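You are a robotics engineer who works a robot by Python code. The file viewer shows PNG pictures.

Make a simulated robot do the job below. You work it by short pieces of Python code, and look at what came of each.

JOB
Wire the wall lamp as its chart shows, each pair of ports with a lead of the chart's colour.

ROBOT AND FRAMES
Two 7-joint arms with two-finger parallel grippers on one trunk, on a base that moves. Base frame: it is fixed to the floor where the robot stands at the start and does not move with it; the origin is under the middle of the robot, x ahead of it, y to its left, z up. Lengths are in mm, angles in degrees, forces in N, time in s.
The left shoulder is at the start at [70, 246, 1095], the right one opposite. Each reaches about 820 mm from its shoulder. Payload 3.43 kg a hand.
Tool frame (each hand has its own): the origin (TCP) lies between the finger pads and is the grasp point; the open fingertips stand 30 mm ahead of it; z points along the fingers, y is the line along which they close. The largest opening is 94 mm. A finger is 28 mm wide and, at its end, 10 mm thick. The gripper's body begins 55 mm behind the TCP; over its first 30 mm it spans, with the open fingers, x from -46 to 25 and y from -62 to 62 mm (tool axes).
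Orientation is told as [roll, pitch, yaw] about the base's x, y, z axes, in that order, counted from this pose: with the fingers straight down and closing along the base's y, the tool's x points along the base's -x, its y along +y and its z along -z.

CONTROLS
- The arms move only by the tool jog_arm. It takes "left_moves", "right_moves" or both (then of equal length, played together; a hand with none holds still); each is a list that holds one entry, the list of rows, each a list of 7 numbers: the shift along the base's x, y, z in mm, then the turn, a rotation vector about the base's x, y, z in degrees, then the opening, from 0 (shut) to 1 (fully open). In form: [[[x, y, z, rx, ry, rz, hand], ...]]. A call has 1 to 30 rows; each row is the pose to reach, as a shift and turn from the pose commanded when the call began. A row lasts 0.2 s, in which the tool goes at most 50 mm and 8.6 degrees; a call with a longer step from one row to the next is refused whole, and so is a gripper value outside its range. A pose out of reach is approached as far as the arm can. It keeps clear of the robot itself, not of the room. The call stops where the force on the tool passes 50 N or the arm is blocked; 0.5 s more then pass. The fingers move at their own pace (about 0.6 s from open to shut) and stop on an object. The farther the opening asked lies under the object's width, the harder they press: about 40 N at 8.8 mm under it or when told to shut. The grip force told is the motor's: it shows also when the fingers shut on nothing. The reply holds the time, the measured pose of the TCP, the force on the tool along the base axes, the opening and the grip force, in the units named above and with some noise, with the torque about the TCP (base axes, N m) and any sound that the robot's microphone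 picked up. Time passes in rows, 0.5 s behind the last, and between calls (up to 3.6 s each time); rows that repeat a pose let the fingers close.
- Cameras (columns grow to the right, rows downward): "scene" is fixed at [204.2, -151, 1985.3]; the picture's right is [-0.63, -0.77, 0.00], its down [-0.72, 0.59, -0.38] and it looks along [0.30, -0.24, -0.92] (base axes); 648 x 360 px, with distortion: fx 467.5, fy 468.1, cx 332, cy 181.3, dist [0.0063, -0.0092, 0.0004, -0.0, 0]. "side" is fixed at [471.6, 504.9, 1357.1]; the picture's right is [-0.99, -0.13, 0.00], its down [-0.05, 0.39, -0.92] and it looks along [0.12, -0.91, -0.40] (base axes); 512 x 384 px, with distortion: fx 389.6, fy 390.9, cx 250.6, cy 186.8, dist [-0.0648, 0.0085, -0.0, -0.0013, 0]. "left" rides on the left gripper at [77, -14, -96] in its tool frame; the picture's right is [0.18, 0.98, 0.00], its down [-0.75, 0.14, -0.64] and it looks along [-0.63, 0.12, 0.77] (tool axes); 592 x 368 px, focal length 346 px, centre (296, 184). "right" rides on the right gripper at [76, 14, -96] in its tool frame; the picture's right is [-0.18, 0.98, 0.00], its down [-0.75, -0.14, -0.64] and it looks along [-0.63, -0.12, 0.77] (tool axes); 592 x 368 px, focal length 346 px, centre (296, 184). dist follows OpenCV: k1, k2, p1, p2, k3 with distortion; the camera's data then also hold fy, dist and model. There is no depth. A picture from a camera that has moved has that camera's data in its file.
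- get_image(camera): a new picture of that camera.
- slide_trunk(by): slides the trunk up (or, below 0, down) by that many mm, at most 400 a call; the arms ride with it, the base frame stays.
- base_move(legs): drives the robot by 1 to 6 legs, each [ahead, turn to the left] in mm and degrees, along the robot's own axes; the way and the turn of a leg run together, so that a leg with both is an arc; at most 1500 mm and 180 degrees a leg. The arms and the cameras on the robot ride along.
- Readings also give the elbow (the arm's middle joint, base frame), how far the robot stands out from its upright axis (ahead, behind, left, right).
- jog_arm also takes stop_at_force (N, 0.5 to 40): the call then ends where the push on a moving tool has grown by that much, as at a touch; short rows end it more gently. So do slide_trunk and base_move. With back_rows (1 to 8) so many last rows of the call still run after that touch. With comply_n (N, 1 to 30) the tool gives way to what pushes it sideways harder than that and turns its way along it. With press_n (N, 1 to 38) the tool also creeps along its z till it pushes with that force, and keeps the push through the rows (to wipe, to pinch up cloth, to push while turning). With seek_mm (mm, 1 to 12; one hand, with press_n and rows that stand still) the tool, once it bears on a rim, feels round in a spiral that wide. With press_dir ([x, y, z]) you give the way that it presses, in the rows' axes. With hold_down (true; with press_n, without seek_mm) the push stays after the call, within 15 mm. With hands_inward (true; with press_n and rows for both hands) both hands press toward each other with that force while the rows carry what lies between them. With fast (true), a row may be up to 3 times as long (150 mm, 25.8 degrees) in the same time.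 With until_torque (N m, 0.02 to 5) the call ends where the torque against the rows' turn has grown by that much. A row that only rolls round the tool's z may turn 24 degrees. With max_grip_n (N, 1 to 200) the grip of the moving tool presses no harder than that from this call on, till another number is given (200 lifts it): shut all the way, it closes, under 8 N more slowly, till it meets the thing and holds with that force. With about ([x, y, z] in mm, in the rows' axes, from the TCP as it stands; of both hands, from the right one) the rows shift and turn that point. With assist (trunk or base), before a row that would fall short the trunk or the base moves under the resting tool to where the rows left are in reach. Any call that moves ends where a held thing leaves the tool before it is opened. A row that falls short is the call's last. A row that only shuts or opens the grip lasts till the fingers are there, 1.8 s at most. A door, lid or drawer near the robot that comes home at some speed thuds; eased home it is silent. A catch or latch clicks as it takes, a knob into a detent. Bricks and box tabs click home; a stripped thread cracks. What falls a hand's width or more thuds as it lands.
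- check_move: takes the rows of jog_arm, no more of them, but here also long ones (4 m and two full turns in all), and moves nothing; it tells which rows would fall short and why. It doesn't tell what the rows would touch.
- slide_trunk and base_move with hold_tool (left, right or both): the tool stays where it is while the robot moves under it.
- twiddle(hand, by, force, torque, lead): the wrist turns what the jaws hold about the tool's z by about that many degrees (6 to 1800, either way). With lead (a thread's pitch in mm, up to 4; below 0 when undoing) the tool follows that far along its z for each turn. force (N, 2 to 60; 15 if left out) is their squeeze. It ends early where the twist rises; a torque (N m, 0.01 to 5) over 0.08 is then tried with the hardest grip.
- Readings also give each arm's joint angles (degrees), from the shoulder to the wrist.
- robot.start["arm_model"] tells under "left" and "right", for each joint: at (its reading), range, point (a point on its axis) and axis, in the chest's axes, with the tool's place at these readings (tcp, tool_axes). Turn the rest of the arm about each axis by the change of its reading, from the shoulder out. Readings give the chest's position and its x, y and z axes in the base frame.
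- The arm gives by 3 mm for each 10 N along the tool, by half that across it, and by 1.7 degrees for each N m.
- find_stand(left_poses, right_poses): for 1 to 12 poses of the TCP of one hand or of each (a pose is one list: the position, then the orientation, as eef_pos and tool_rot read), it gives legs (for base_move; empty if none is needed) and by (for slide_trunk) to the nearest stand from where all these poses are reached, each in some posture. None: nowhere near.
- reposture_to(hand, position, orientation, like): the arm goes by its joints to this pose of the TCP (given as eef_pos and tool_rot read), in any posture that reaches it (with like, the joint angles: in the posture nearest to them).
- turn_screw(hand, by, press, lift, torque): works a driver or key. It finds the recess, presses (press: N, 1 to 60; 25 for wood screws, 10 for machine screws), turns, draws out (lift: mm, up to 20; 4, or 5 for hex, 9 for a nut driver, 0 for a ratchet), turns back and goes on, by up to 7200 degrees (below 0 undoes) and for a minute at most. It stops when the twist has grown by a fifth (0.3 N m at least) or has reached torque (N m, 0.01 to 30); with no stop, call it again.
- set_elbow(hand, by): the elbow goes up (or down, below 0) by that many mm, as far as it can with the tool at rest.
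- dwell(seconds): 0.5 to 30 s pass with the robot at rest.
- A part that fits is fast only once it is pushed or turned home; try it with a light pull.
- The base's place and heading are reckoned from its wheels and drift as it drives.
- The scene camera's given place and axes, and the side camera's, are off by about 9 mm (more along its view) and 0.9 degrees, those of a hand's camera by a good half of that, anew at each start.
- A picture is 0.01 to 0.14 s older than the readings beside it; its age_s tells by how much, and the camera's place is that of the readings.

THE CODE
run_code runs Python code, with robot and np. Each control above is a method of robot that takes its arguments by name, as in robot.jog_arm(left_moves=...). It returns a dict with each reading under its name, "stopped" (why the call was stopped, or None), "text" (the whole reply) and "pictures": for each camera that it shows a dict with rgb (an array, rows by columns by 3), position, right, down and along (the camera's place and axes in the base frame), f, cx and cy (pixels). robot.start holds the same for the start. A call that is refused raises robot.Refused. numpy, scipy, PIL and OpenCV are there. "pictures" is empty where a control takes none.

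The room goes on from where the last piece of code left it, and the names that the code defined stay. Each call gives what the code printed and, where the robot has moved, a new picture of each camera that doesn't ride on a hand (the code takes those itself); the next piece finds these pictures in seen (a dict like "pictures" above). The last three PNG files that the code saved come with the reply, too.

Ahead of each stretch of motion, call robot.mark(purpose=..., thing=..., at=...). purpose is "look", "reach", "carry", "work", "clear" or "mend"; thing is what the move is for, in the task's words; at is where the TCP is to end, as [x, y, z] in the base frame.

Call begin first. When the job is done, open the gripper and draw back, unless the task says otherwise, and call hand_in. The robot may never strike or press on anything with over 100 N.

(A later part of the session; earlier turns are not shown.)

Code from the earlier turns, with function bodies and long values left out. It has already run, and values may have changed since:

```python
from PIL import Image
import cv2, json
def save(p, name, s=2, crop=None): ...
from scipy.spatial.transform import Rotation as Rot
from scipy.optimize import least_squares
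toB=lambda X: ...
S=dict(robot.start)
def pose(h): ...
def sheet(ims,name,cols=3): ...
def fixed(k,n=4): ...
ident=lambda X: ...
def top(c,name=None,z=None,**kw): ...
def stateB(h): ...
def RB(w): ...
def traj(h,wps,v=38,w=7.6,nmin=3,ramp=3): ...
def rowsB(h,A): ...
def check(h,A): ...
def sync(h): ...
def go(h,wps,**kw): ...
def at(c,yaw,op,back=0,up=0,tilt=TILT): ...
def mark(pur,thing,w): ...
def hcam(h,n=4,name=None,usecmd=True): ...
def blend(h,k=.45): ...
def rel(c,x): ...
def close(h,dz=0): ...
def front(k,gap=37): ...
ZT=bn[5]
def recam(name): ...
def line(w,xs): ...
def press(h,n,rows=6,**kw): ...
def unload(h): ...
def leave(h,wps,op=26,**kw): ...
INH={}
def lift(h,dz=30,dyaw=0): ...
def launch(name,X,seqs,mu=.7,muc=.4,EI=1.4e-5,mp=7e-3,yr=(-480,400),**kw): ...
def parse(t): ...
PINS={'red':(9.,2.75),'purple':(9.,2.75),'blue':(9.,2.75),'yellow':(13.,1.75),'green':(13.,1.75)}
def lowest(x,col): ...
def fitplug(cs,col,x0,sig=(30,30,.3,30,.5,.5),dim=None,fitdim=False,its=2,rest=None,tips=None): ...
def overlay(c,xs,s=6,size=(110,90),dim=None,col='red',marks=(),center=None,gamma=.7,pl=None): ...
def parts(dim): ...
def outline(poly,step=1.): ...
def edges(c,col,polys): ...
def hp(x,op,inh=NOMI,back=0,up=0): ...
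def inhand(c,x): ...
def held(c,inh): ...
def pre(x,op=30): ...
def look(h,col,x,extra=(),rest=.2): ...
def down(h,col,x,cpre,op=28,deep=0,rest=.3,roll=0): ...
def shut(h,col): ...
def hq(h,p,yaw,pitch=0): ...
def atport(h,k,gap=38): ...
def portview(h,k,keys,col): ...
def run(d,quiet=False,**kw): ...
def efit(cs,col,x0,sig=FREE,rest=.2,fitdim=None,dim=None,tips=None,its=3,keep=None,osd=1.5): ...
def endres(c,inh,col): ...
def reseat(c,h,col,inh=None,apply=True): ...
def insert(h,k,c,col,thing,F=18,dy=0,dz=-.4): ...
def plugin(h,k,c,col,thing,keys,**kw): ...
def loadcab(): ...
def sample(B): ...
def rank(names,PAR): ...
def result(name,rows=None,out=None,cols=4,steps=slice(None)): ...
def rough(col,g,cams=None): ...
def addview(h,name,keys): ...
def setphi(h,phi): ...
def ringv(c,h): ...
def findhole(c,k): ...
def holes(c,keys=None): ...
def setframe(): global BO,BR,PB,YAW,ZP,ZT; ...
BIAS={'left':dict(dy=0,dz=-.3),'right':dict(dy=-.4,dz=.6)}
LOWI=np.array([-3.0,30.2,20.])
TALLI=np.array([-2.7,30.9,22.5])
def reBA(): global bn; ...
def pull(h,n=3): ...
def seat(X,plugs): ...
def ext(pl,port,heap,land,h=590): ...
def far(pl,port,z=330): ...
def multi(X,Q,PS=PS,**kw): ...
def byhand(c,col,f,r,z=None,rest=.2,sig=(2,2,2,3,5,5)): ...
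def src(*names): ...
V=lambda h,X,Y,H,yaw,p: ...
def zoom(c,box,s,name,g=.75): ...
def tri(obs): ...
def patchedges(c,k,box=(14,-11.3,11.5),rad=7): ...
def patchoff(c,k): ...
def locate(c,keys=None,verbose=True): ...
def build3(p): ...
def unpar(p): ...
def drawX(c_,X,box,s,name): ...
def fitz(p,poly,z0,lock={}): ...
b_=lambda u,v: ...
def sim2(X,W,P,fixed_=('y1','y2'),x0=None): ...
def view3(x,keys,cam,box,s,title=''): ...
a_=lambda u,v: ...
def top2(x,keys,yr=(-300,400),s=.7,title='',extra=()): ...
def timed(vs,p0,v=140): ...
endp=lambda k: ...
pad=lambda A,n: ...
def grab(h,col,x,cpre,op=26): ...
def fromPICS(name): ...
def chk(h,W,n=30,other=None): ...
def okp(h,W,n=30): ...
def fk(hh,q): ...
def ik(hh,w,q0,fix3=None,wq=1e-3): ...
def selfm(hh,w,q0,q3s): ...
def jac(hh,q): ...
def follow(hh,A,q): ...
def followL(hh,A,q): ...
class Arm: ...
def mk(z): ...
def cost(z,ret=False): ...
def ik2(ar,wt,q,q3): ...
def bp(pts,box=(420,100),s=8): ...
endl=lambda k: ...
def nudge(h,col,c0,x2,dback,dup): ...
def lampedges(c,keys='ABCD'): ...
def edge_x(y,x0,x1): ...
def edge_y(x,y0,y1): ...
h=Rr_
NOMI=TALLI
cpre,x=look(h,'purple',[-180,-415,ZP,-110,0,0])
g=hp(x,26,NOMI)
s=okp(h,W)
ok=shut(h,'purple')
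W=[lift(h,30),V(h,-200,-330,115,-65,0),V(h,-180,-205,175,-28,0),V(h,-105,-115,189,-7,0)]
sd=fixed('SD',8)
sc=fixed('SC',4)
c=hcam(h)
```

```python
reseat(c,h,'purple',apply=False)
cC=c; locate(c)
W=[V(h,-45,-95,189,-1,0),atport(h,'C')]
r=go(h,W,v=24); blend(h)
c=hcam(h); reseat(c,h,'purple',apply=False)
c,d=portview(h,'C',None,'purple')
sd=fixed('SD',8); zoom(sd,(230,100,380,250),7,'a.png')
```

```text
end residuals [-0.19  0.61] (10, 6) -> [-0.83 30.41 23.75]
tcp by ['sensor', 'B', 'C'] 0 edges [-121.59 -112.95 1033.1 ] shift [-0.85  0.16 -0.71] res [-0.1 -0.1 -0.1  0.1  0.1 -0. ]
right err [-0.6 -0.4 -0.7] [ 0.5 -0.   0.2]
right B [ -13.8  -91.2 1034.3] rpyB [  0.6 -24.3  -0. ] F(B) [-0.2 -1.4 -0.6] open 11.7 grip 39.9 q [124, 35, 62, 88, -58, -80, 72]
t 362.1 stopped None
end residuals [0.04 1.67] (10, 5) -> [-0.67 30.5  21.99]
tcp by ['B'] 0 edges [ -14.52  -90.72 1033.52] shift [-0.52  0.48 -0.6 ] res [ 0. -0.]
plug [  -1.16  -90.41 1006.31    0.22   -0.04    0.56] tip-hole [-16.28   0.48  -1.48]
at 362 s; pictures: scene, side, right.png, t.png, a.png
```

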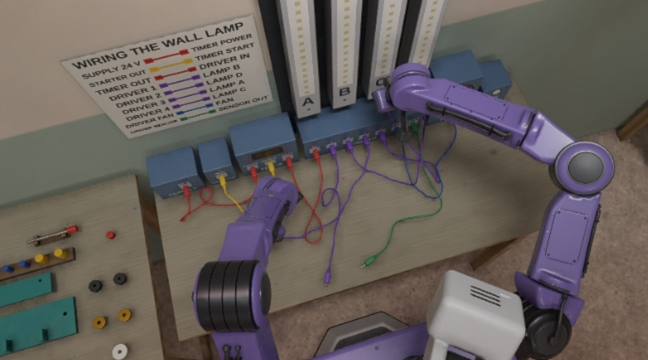

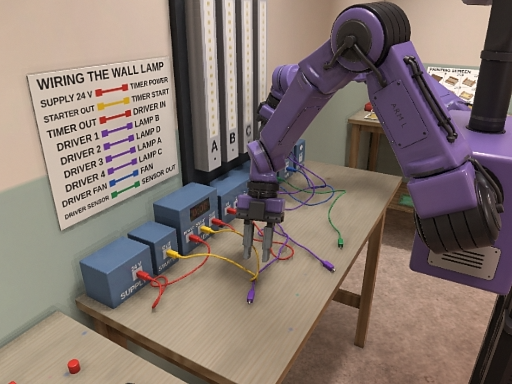

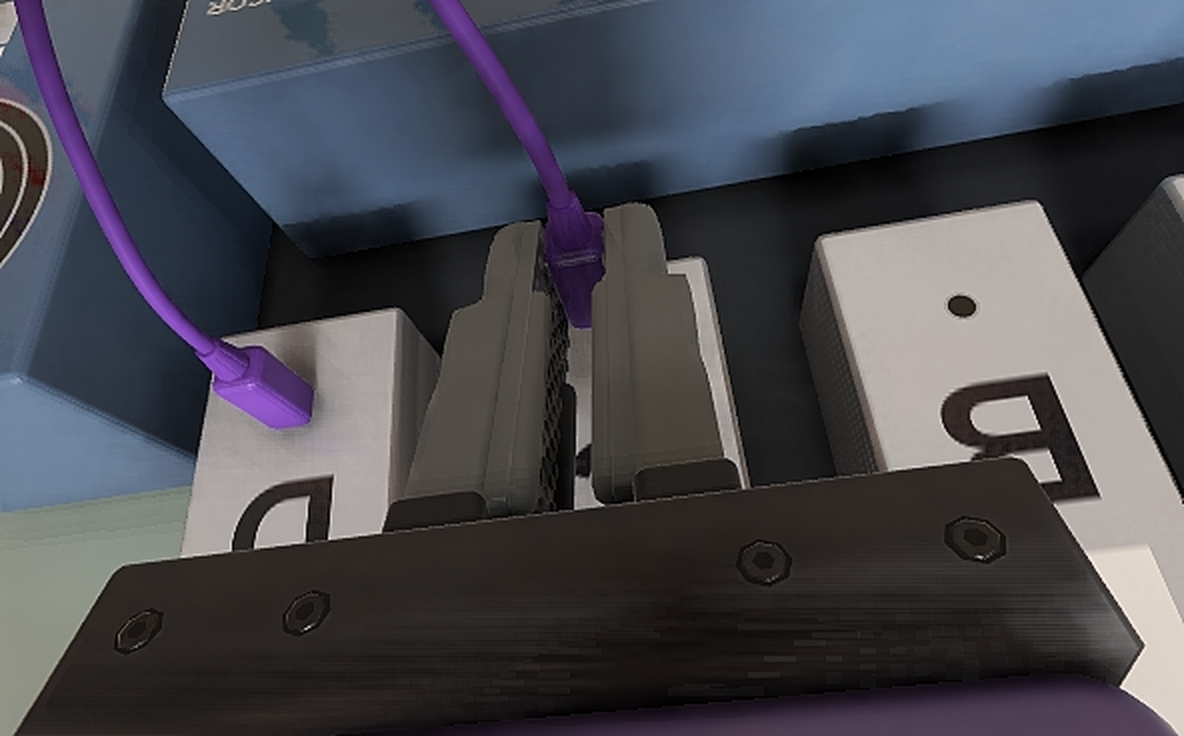

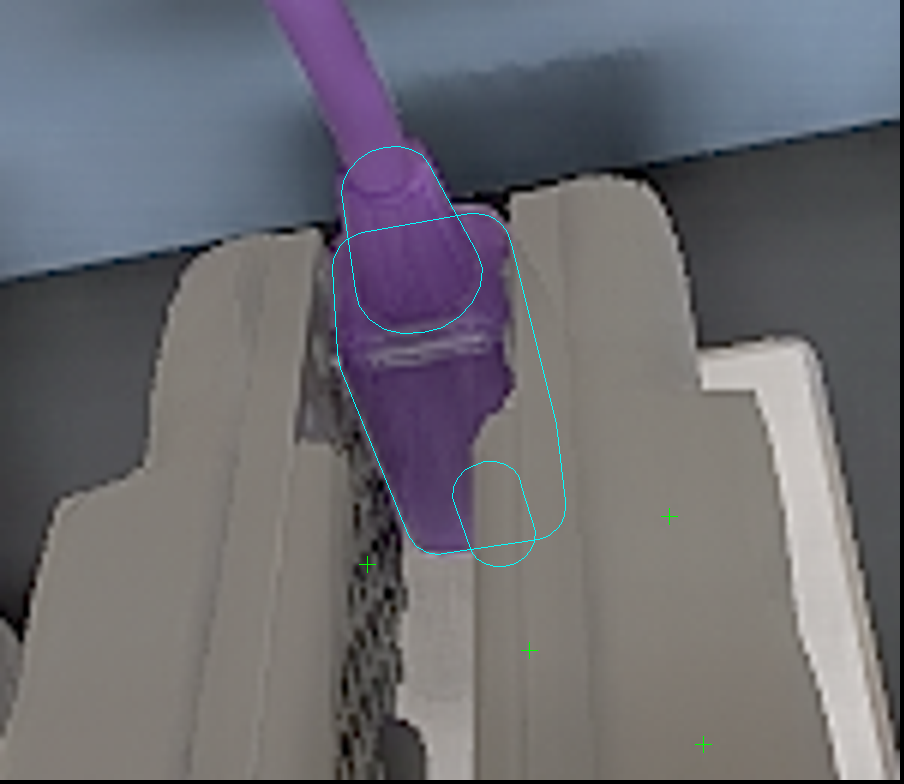

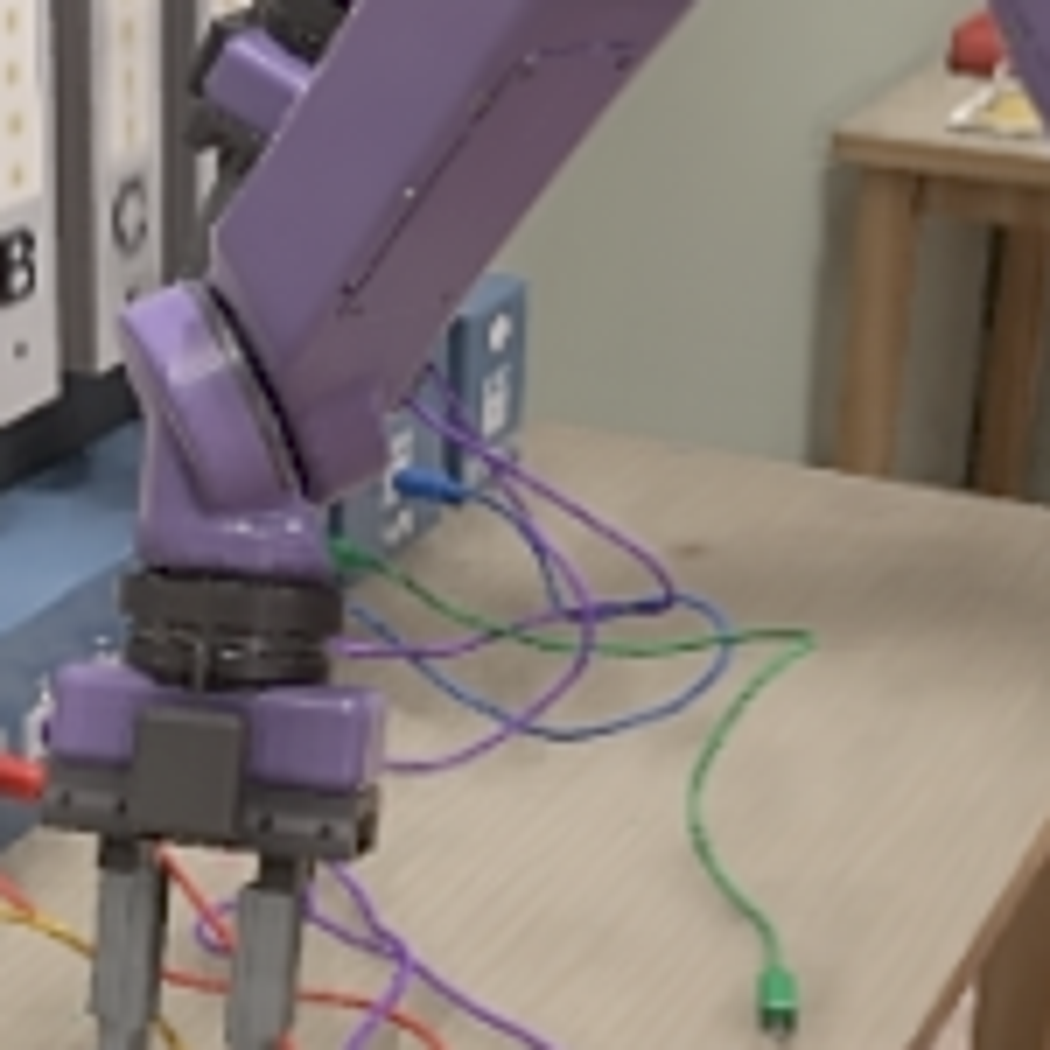

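```python
INH[h]=np.array([-0.8,30.4,23.0])
c2=plugin(h,'C',c,'purple','purple lead into LAMP C',['B'],**BIAS[h])
sc=fixed('SC',4); top(sc,'top.png')
```

```text
right err [-10.8  -1.2  -0.8] [ 0.   1.4 -0. ]
right B [  11.6  -92.5 1036.1] rpyB [ -0.2 -21.6  -0. ] F(B) [-6.7 -0.9  0.2] open 11.7 grip 40.2 q [121, 29, 62, 76, -52, -83, 67]
t 365.7 stopped stopped in row 14 (right hand): the force on the tool changed by as much as was asked; the commanded pose now lies on the row's line, as far along as the tool got
['heard: snap', "stopped in row 14 (right hand): the force on the tool changed by as much as was asked; the commanded pose now lies on the row's line, as far along as the tool got"]
expected seat [  10.9  -91.  1035.7]
tcp by ['B'] 0 edges [  11.24  -91.1  1036.8 ] shift [-0.02  0.86  0.64] res [0. 0.]
pull force [3.9 0.4 2.6] X [  11.3  -92.6 1035.8]
tcp by ['B'] 0 edges [  11.1   -91.14 1036.3 ] shift [-0.24  0.9   0.32] res [0. 0.]
at 367 s; pictures: scene, side, right.png, top.png
```

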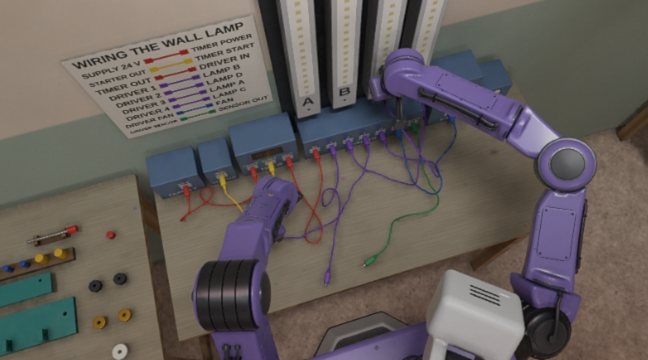

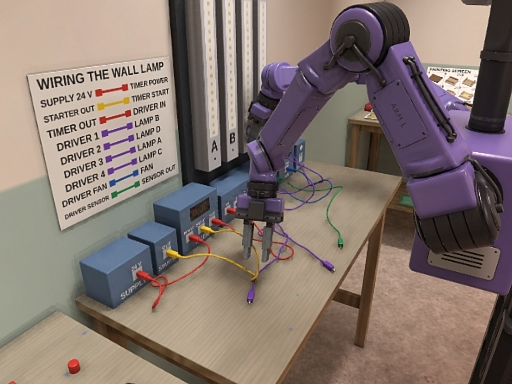

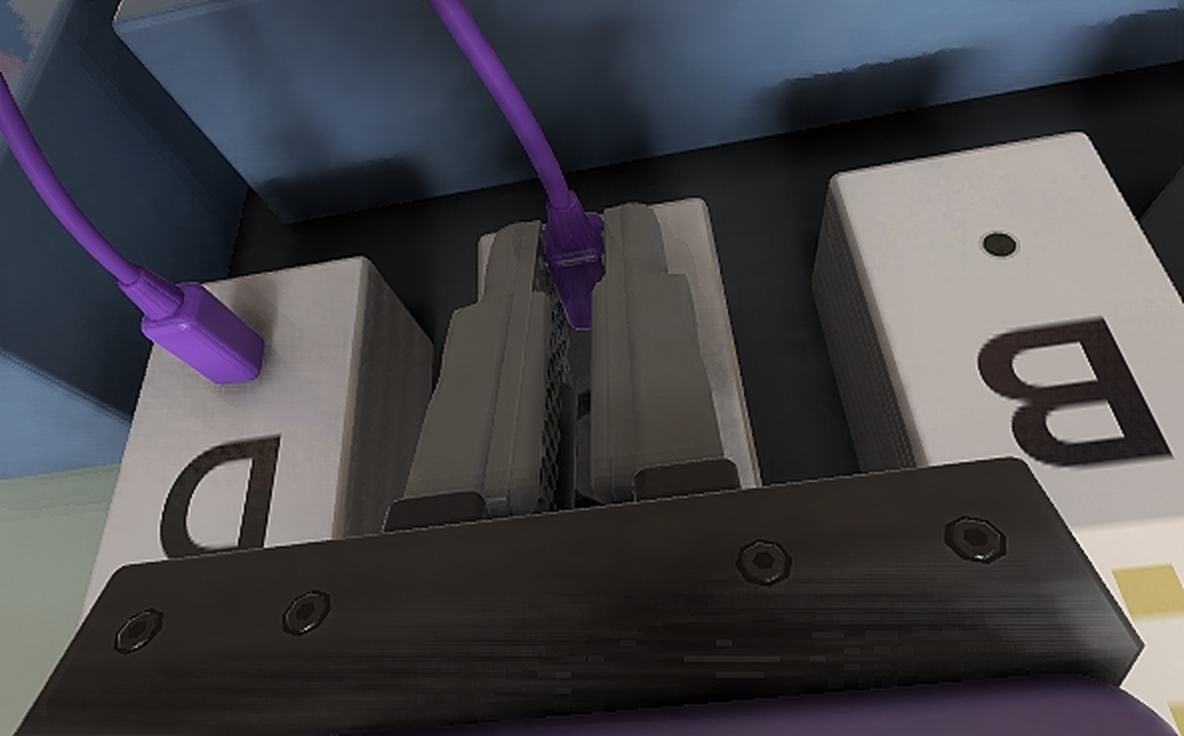

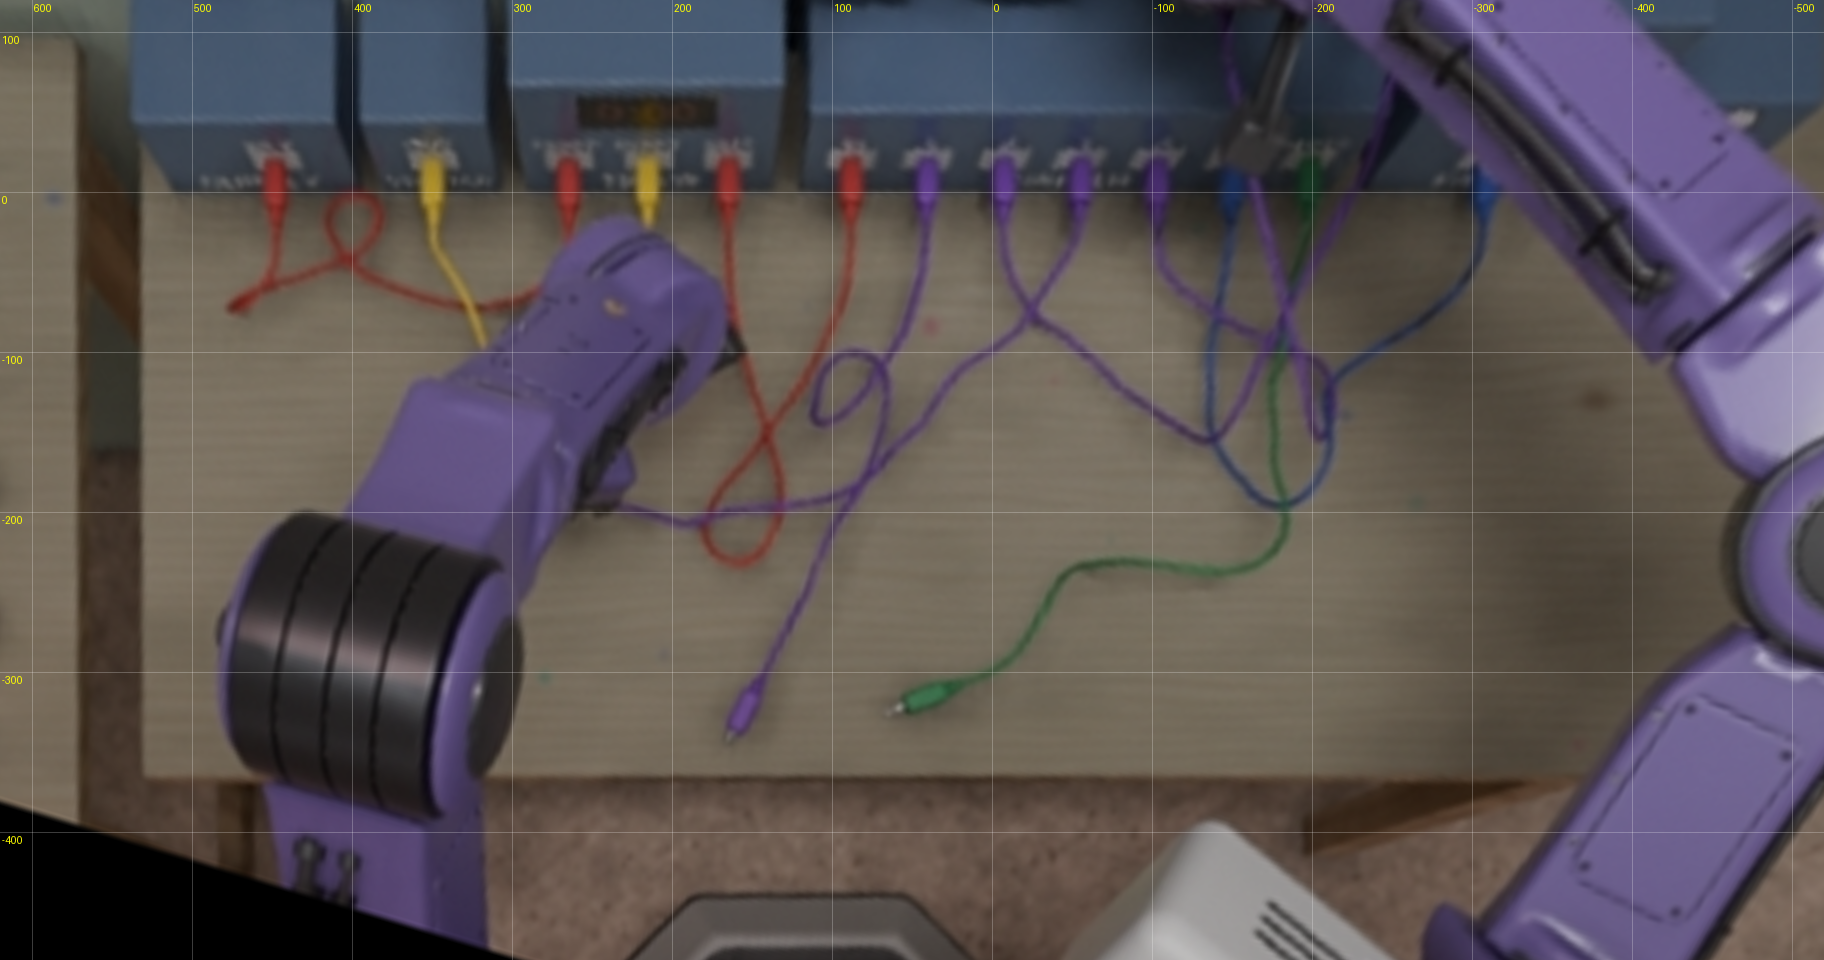

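```python
NOMI=LOWI
xg=rough('green',(-315,42,108),[sc])
AR=Arm('right')
for yaw in (100,104,xg[3]):
    x_=xg.copy(); x_[3]=yaw
    p=hp(x_,30,NOMI,back=10,up=55); g=hp(x_,26,NOMI)
    w=stateB(h); w1=w+[-22,0,45,0,0,0,26]
    INH_=INH[h]; INH[h]=LOWI
    W=[w1,[-130,-70,1070,22,21,0,28],[-265,-10,985,72,20,0,30],p,g,g+[0,0,30,0,0,0,0],V(h,-310,-110,85,70,0),V(h,-265,-310,90,25,0),V(h,-120,-405,60,3,0),atport(h,'sensor')]
    INH[h]=INH_
    A=traj(h,W); o=AR.follow(A,S['right_joint angles'])
    print(yaw,okp(h,W)); print(np.c_[A[::4,:4],o[::4]].round().astype(int))
print(AR.lo,AR.hi,PINS)
```

```text
rough [-315.66   41.08  824.75  111.24    0.     -0.  ] 0.18
100 z109j
[[   4  -93 1048    0  123   30   62   79  -51  -85   68 -336 -292 1226    0]
 [-110  -75 1073   17  132   45   66  105  -48  -87   65 -390 -353 1237    0]
 [-208  -40 1036   47  129   54   72  125  -48  -83   45 -408 -386 1207    0]
 [-275   -5  974   77  118   54   74  134  -52  -76   21 -391 -387 1177    0]
 [-313   24  879  100  103   48   71  135  -67  -68    3 -352 -364 1133    0]
 [-314  -53  922   84  112   69   69  144  -60  -76   10 -439 -428 1134    4]
 [-309 -194  934   54  117  102   69  144  -54  -95   17 -590 -458 1069   26]
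 [-274 -321  936   24  116  115   73  136  -62  -99   29 -647 -444 1043    0]
 [-151 -401  910    4  116   93   64  107  -71  -84   35 -547 -460 1088    0]
 [ -51 -415  891    0  109   71   61   81  -66  -72   29 -448 -434 1120    0]]
104 z109j
[[   4  -93 1048    0  123   30   62   79  -51  -85   68 -336 -292 1226    0]
 [-109  -76 1073   17  132   45   66  105  -48  -87   65 -390 -353 1237    0]
 [-209  -40 1036   47  129   54   72  125  -48  -83   46 -408 -386 1207    0]
 [-273   -6  976   77  118   54   74  134  -52  -76   21 -391 -388 1178    0]
 [-311   20  901  104  105   49   73  135  -60  -71   -3 -357 -367 1140    0]
 [-313  -28  916   91  110   62   71  142  -60  -74    6 -410 -411 1140    0]
 [-313 -161  933   61  117   95   68  144  -54  -91   15 -555 -460 1086   31]
 [-287 -291  936   31  116  115   73  140  -60  -99   26 -648 -443 1043    0]
 [-185 -388  917    8  116  100   67  115  -70  -88   34 -579 -459 1074    0]
 [ -62 -415  893    0  110   74   61   84  -67  -73   30 -458 -439 1118    0]]
111.23635575653796 z110j
[[   4  -93 1048    0  123   30   62   79  -51  -85   68 -336 -292 1226    0]
 [-108  -76 1073   17  132   45   66  105  -48  -87   65 -390 -353 1237    0]
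 [-210  -39 1035   47  129   54   71  125  -48  -83   46 -408 -387 1208    0]
 [-271   -6  977   77  118   54   74  134  -51  -76   21 -392 -388 1178    0]
 [-301   12  933  107  108   50   76  133  -50  -76   -7 -365 -373 1150    0]
 [-312   10  904  106  105   51   74  135  -58  -73   -6 -365 -376 1138    0]
 [-314 -100  929   76  114   80   69  144  -55  -83   10 -488 -449 1116   21]
 [-303 -225  935   46  116  108   71  144  -56  -97   21 -618 -453 1057   15]
 [-247 -350  931   17  115  111   72  129  -65  -96   32 -631 -450 1053    0]
 [-114 -409  902    2  113   85   64   98  -70  -79   34 -511 -455 1102    0]]
[ -66.  -23. -147.    2. -164. -164. -172.] [170. 147. 147. 144. 164. 164. 172.] {'red': (9.0, 2.75), 'purple': (9.0, 2.75), 'blue': (9.0, 2.75), 'yellow': (13.0, 1.75), 'green': (13.0, 1.75)}
at 367 s; pictures: scene, side
```

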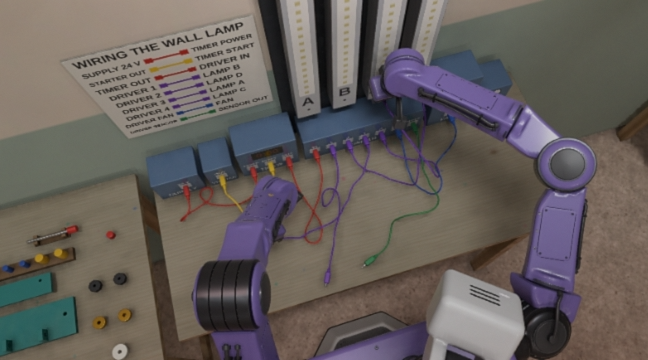

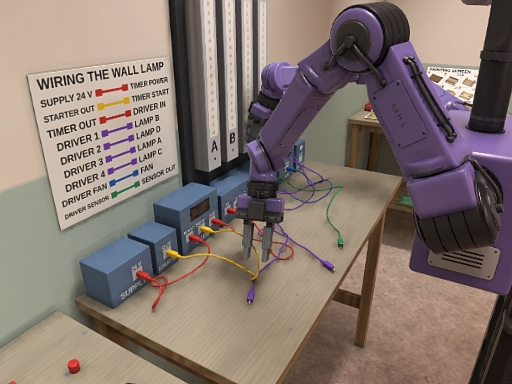

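```python
x_=xg.copy()
p=hp(x_,30,NOMI,back=10,up=55); g=hp(x_,26,NOMI)
w=stateB(h); w1=w+[-22,0,45,0,0,0,26]
INH_=INH[h]; INH[h]=LOWI
W=[w1,[-130,-70,1070,22,21,0,28],[-255,-10,985,72,20,0,30],p,g,g+[0,0,30,0,0,0,0],V(h,-265,-80,110,70,-4),V(h,-230,-260,115,25,-4),V(h,-125,-400,65,3,0),atport(h,'sensor')]
INH[h]=INH_
A=traj(h,W); o=AR.follow(A,S['right_joint angles'])
print(okp(h,W)); print(np.c_[A[::3,:5],o[::3]].round().astype(int))
```

```text
ok
[[   4  -93 1048    0   22  123   30   62   79  -51  -85   68 -336 -292 1226    0]
 [ -73  -84 1077    9   21  131   40   64   97  -48  -88   69 -376 -334 1242    0]
 [-160  -60 1061   31   21  132   50   69  116  -47  -86   57 -403 -374 1224    0]
 [-218  -31 1022   53   20  126   54   72  126  -49  -81   40 -403 -386 1201    0]
 [-260   -7  979   75   20  118   54   74  132  -51  -77   21 -390 -386 1178    0]
 [-289    6  950   98   20  111   52   76  133  -50  -77    1 -374 -379 1159    0]
 [-310   26  874  111   20  100   46   73  132  -62  -71  -11 -345 -358 1123    0]
 [-300    2  924  101   19  108   52   74  135  -54  -76   -2 -371 -380 1149    0]
 [-277  -61  952   79   16  117   65   71  137  -52  -82   14 -427 -419 1153    0]
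 [-261 -135  959   57   16  122   79   68  139  -53  -90   28 -489 -448 1127    0]
 [-250 -220  962   35   16  124   93   67  137  -55 -100   40 -549 -460 1090    0]
 [-216 -320  951   15   17  123  100   66  126  -62 -101   43 -576 -459 1072    0]
 [-147 -397  914    4   20  121   92   60  106  -71  -84   36 -542 -459 1090    0]
 [ -62 -415  893    0   20  114   73   56   84  -66  -71   30 -457 -438 1124    0]]
at 367 s; pictures: scene, side
```

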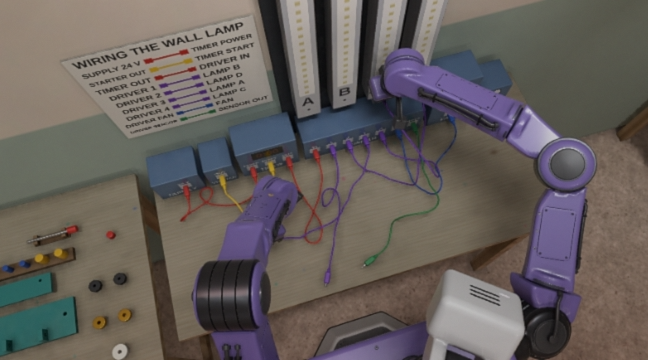

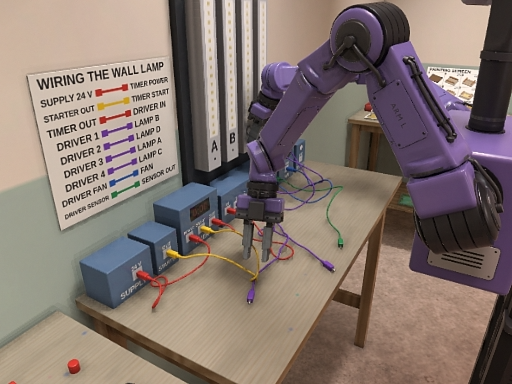

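```python
unload(h); mark('reach','green lead (DRIVER SENSOR - SENSOR OUT)',p)
A=leave(h,[[-130,-70,1070,22,21,0,28],[-255,-10,985,72,20,0,30],p]); print(len(A))
r=run({h:A}); blend(h)
cpre,x=look(h,'green',xg)
```

```text
20
right err [ 0.8  0.6 -1. ] [-0.7 -0.4 -0.1]
right B [-306.5   20.1  906.1] rpyB [ -0.1 -19.2 111.2] F(B) [0.  0.8 0.9] open 30.0 grip 0.1 q [106, 47, 74, 132, -55, -74, -10]
t 372.4 stopped None
plug [-318.76   42.96  825.26  111.29   -2.69    1.37] rms 0.24 sd [0.09 0.28 0.34 0.3  1.6  1.59] n [120, 23]
at 372 s; pictures: scene, side, right.png, t.png
```

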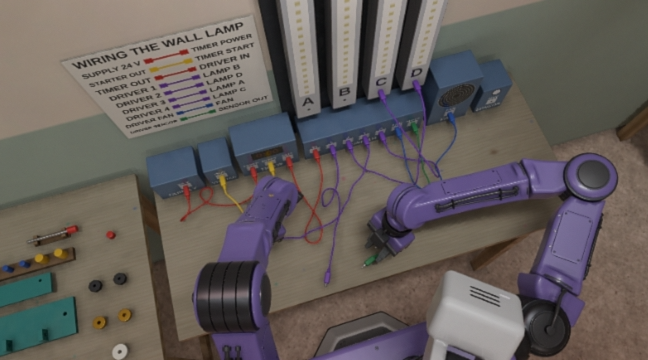

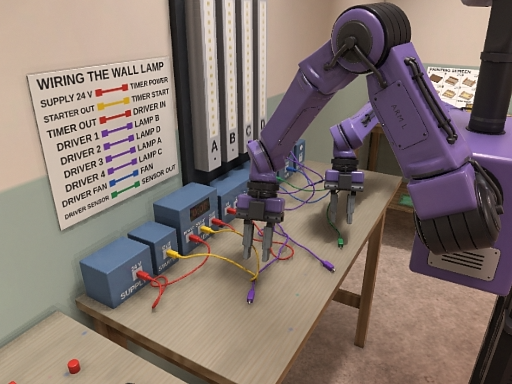

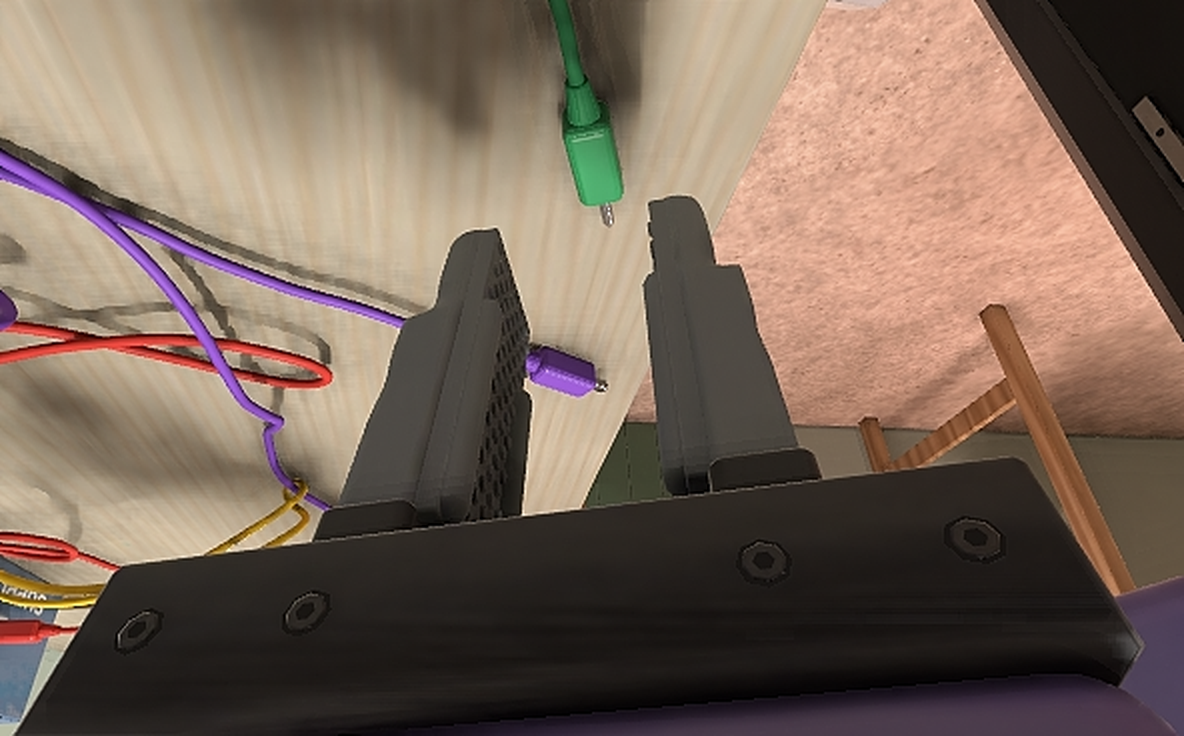

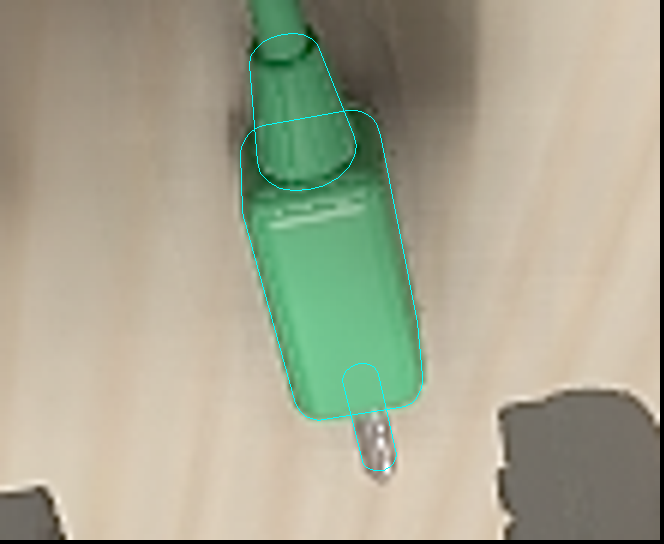

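```python
x[4]=-0.5; x[2]=824.9
cpreG=cpre
c,x2,ok=grab(h,'green',x,cpre)
```

```text
plug [-318.18   44.97  824.77  111.04    0.65   -0.37] rms 0.37 sd [0.11 0.42 0.3  0.21 0.87 1.12] offs [ 1.68 -2.34] | in hand [-3.04 32.35 18.52] side -0.3 skew -0.1 F [0.2, -0.3, -0.3] None
NOT held
at 374 s; pictures: scene, side, g.png
```

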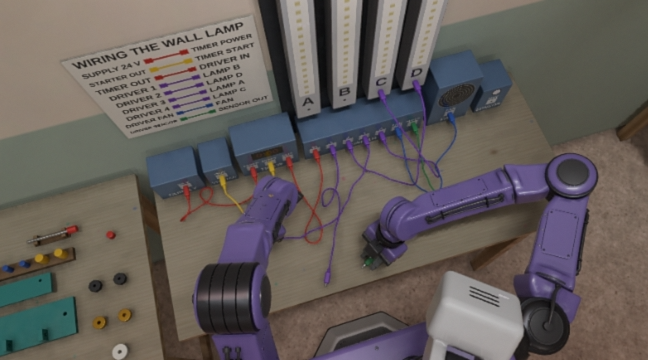

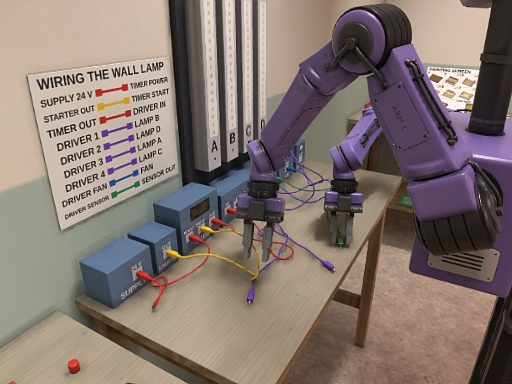

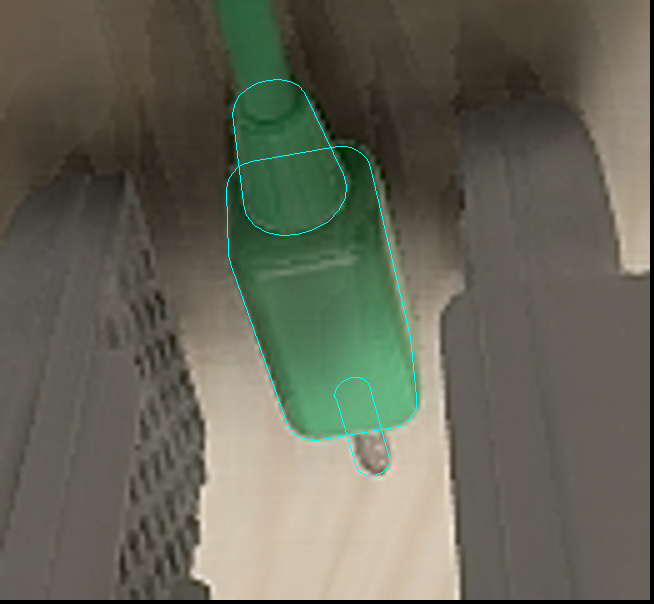

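```python
c,x3=nudge(h,'green',c,x2,-0.3,-1.6)
if abs(INH[h][1]-30.4)<1.5: print(shut(h,'green'))
```

```text
[-318.12   44.92  824.85  111.03    1.03   -0.46] [-3.01 32.17 18.13] -0.2850792983533081 [0.9, -1.2, 5.7]
at 375 s; pictures: scene, side
```

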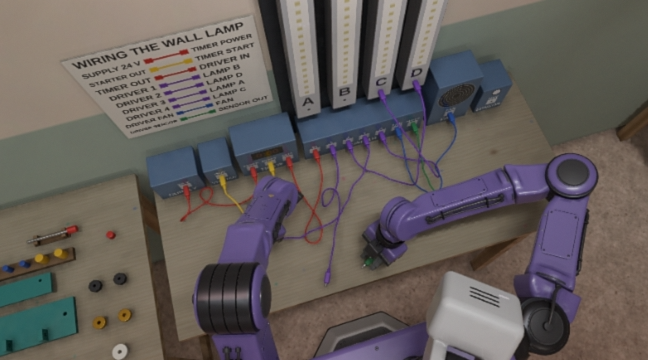

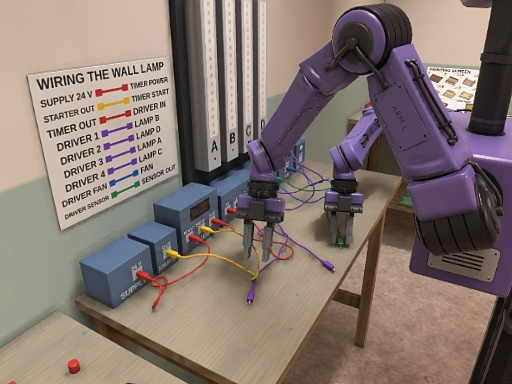

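```python
xs_,e=efit([c],'green',x3,sig=(30,30,10,30,10,8),rest=30); print(xs_,e,efit.sd,inhand(c,xs_))
cG=c
unload(h); w=stateB(h); print(w, toB(pose(h)[0]))
```

```text
[-318.23   45.63  824.14  110.73    1.54   -3.25] 0.3781327670590397 [0.68 2.95 2.46 0.35 1.75 1.47] (array([-3.44, 33.07, 17.62]), np.float64(-0.4419443589330074), np.float64(-0.3540767569873052))
[-314.87   31.55  853.28  111.19   19.2    -0.2    26.  ] [-313.53   31.67  854.2 ]
at 375 s; pictures: none, as the robot has not moved
```

```python
xs_,e=efit([cG,cpreG],'green',x3,sig=(30,30,10,30,1,3),rest=30); print('two views, free height',xs_,e,efit.sd,efit.offs[1],efit.bias,inhand(cG,xs_))
x0_=x3.copy(); x0_[4]=0
for below in (26.5,27.0,28.0,29.4):
    x0_[2]=cG['tcp'][2]-below
    xs_,e=efit([cG,cpreG],'green',x0_,sig=(30,30,.02,30,1,3),rest=0); print(below,xs_,round(e,3),efit.offs[1],efit.bias,inhand(cG,xs_)[0])
print(cG['tcp'])
```

```text
two views, free height [-318.41   46.12  823.88  111.02    1.18   -0.62] 0.3679563247647634 [0.37 1.59 1.31 0.2  0.81 0.99] [ 1.74 -2.84] [0.1  0.39] (array([-3.85, 33.49, 17.97]), np.float64(-0.4440000280739435), np.float64(-0.07174692025813796))
26.5 [-317.29   41.36  827.75  110.54   -1.06   -3.92] 0.393 [ 1.54 -1.  ] [-0.2   0.15] [-0.55 28.24 20.21]
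27.0 [-317.49   42.06  827.25  110.88   -0.24   -0.53] 0.381 [ 1.61 -1.37] [-0.45  0.06] [-1.06 28.95 19.4 ]
28.0 [-317.72   43.25  826.25  110.6    -0.72   -3.94] 0.383 [ 1.61 -1.72] [0.03 0.31] [-1.86 30.29 19.87]
29.4 [-318.15   44.93  824.85  110.97    0.59   -0.73] 0.367 [ 1.7  -2.38] [-0.01  0.31] [-3.03 32.18 18.57]
[-313.64   32.28  854.25]
at 375 s; pictures: none, as the robot has not moved
```

```python
from scipy.ndimage import gaussian_filter, map_coordinates, binary_erosion
def tablemask(c):
    a=c['rgb'].astype(float); r,g,b=a[...,0],a[...,1],a[...,2]; s=r+g+b+1
    m=(r/s>.345)&(r/s<.41)&(g/s>.325)&(g/s<.355)&(b/s<.32)&(s>200)
    return binary_erosion(cv2.morphologyEx(m.astype(np.uint8),cv2.MORPH_CLOSE,np.ones((3,3)))>0,iterations=5)
def warp(c,z,Xs,Ys,dR=None,dp=0):
    P_=np.stack([*np.meshgrid(Xs,Ys,indexing='ij')],-1); P_=np.concatenate([P_,np.full(P_.shape[:2]+(1,),z)],-1)
    d=P_-(c['position']+dp)
    if dR is not None: d=d@dR
    zz=d@c['along']; return c['cx']+c['f']*(d@c['right'])/zz-.5, c['cy']+c['f']*(d@c['down'])/zz-.5
def planefit(c1,c2,Xs,Ys,z0=ZT,show=True):
    G=[np.log(c['rgb'].astype(float).mean(2)+5) for c in(c1,c2)]; M=[tablemask(c).astype(float) for c in(c1,c2)]
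    def samp(i,c,z,dR=None,dp=0):
        u,v=warp(c,z,Xs,Ys,dR,dp); return map_coordinates(G[i],[v,u],order=1,mode='nearest'),map_coordinates(M[i],[v,u],order=1,cval=0)>.99
    m=samp(0,c1,z0)[1]&samp(1,c2,z0)[1]; m=binary_erosion(m,iterations=4); mf=m.astype(float)
    def hp_(a,s1,s2): return gaussian_filter(a*mf,s1)/(gaussian_filter(mf,s1)+1e-6)-gaussian_filter(a*mf,s2)/(gaussian_filter(mf,s2)+1e-6)
    q=np.zeros(7)
    for s1,s2 in((2.5,7),(1.5,5),(1.2,4)):
        def f(q):
            a=hp_(samp(0,c1,z0+q[0])[0],s1,s2); b=hp_(samp(1,c2,z0+q[0],Rot.from_rotvec(np.radians(q[1:4])).as_matrix(),q[4:7])[0],s1,s2); f.a,f.b=a,b
            return np.r_[(a-b)[m][::3]/.02,q[1:4]/.15,q[4:6]/.5,q[6]/.05]
        so=least_squares(f,q,loss='soft_l1',f_scale=.5,jac=lambda q:np.array([(f(q+.03*e)-f(q-.03*e))/.06 for e in np.eye(7)]).T,max_nfev=25); q=so.x; f(q)
        print(q.round(2),'corr',np.corrcoef(f.a[m],f.b[m])[0,1].round(2),m.sum())
    if show: Image.fromarray(np.clip(128+np.concatenate([f.a*mf,f.b*mf],1)*3000,0,255).astype(np.uint8)).resize((f.a.shape[1]*4,f.a.shape[0]*2)).save('t.png')
    return z0+q[0]
print(cG['position'],cpreG['position'])
zt=planefit(cG,cpreG,np.arange(-370,-170,.5),np.arange(0,200,.5)); print(zt)
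```

```text
[-290.83  -72.03  921.31] [-284.24  -84.24  972.97]
[ 0.66  0.2  -0.1  -0.09  0.21 -0.14  0.59] corr 0.37 39186
[-0.13  0.22 -0.09 -0.04  0.47 -0.11  0.77] corr 0.43 39186
[-0.13  0.24 -0.09 -0.04  0.52 -0.2   0.67] corr 0.46 39186
818.522183506804
at 375 s; pictures: t.png
```

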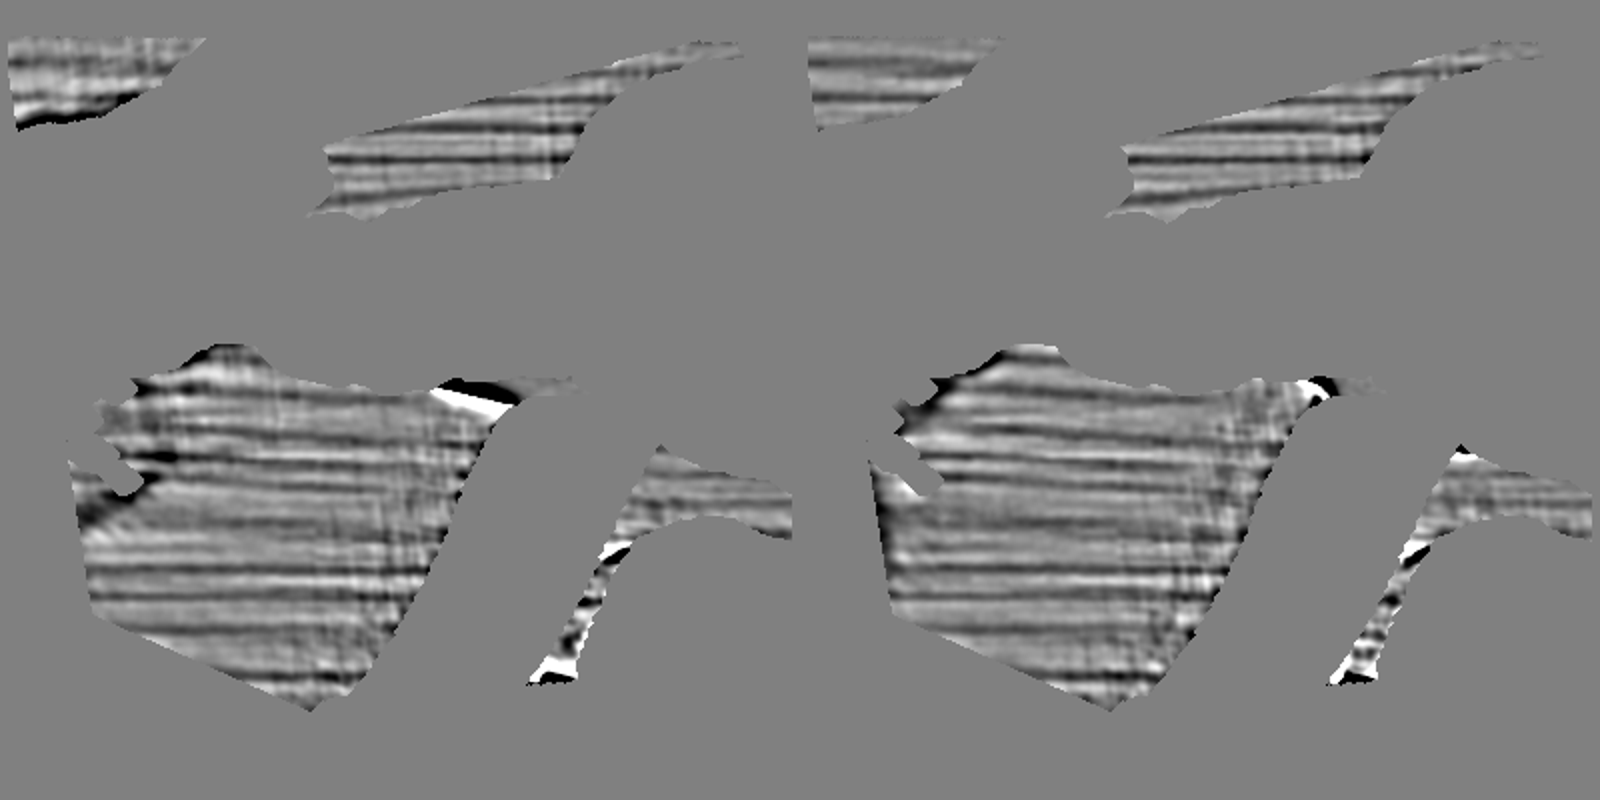

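```python
def planefit2(c1,c2,Xs,Ys,z0=ZT):
    G=[np.log(c['rgb'].astype(float).mean(2)+5) for c in(c1,c2)]; M=[tablemask(c).astype(float) for c in(c1,c2)]
    def samp(i,c,z,dR=None,dp=0):
        u,v=warp(c,z,Xs,Ys,dR,dp); return map_coordinates(G[i],[v,u],order=3,mode='nearest'),map_coordinates(M[i],[v,u],order=1,cval=0)>.99
    m=samp(0,c1,z0)[1]&samp(1,c2,z0)[1]; m=binary_erosion(m,iterations=4)
    for it in range(2):
        mf=m.astype(float)
        def hp_(a,s1=(1.3,4),s2=(5,5)): return gaussian_filter(a*mf,s1)/(gaussian_filter(mf,s1)+1e-6)-gaussian_filter(a*mf,s2)/(gaussian_filter(mf,s2)+1e-6)
        if it==0:
            a=hp_(samp(0,c1,z0)[0]); b=hp_(samp(1,c2,z0)[0]); m&=binary_erosion(~(((abs(a)>.03)|(abs(b)>.03))&m),iterations=8,border_value=1)
    q=np.zeros(6)
    def f(q):
        a=hp_(samp(0,c1,z0+q[0])[0]); b=hp_(samp(1,c2,z0+q[0],Rot.from_rotvec(np.radians(q[1:4])).as_matrix(),np.r_[q[4:6],0])[0]); f.a,f.b=a,b
        return np.r_[(a-b)[m][::3]/.02,q[1:4]/.1,q[4:6]/.4]
    so=least_squares(f,q,loss='soft_l1',f_scale=.5,jac=lambda q:np.array([(f(q+.03*e)-f(q-.03*e))/.06 for e in np.eye(6)]).T,max_nfev=25); q=so.x; f(q)
    print(q.round(2),'corr',np.corrcoef(f.a[m],f.b[m])[0,1].round(2),m.sum(),'sd',np.sqrt(np.diag(np.linalg.inv(so.jac.T@so.jac))).round(2)); return z0+q[0]
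zt=planefit2(cG,cpreG,np.arange(-370,-170,.5),np.arange(0,200,.5)); print(zt)
```

```text
[ 2.62  0.08 -0.14 -0.07  0.12  0.98] corr 0.89 25155 sd [0.07 0.02 0.08 0.04 0.28 0.23]
821.2674049309225
at 375 s; pictures: none, as the robot has not moved
```

```python
INH[h]=np.array([-0.85,29.6,19.3])
w=stateB(h); w[2]=855.0; w[6]=0; print(w)
run({h:np.array([w]*3)},quiet=True); blend(h,.3); print('opening',S[h+'_opening'],S[h+'_finger_force'],S[h+'_contact_force'],toB(pose(h)[0]))
c=hcam(h); reseat(c,h,'green',apply=False)
sheet([overlay(cG,[held(cG,[-1.06,28.95,19.4])],col='green',size=(130,120),s=5),overlay(c,[held(c,INH[h])],col='green',size=(130,120),s=5)],'g.png')
```

```text
[-314.87   31.55  855.    111.19   19.2    -0.2     0.  ]
opening 11.8 39.6 [-0.9, 0.9, 1.0] [-314.76   32.78  852.3 ]
end residuals [ 1.04 -0.75] (9, 2) -> [-1.19 29.39 18.77]
at 375 s; pictures: scene, side, g.png
```

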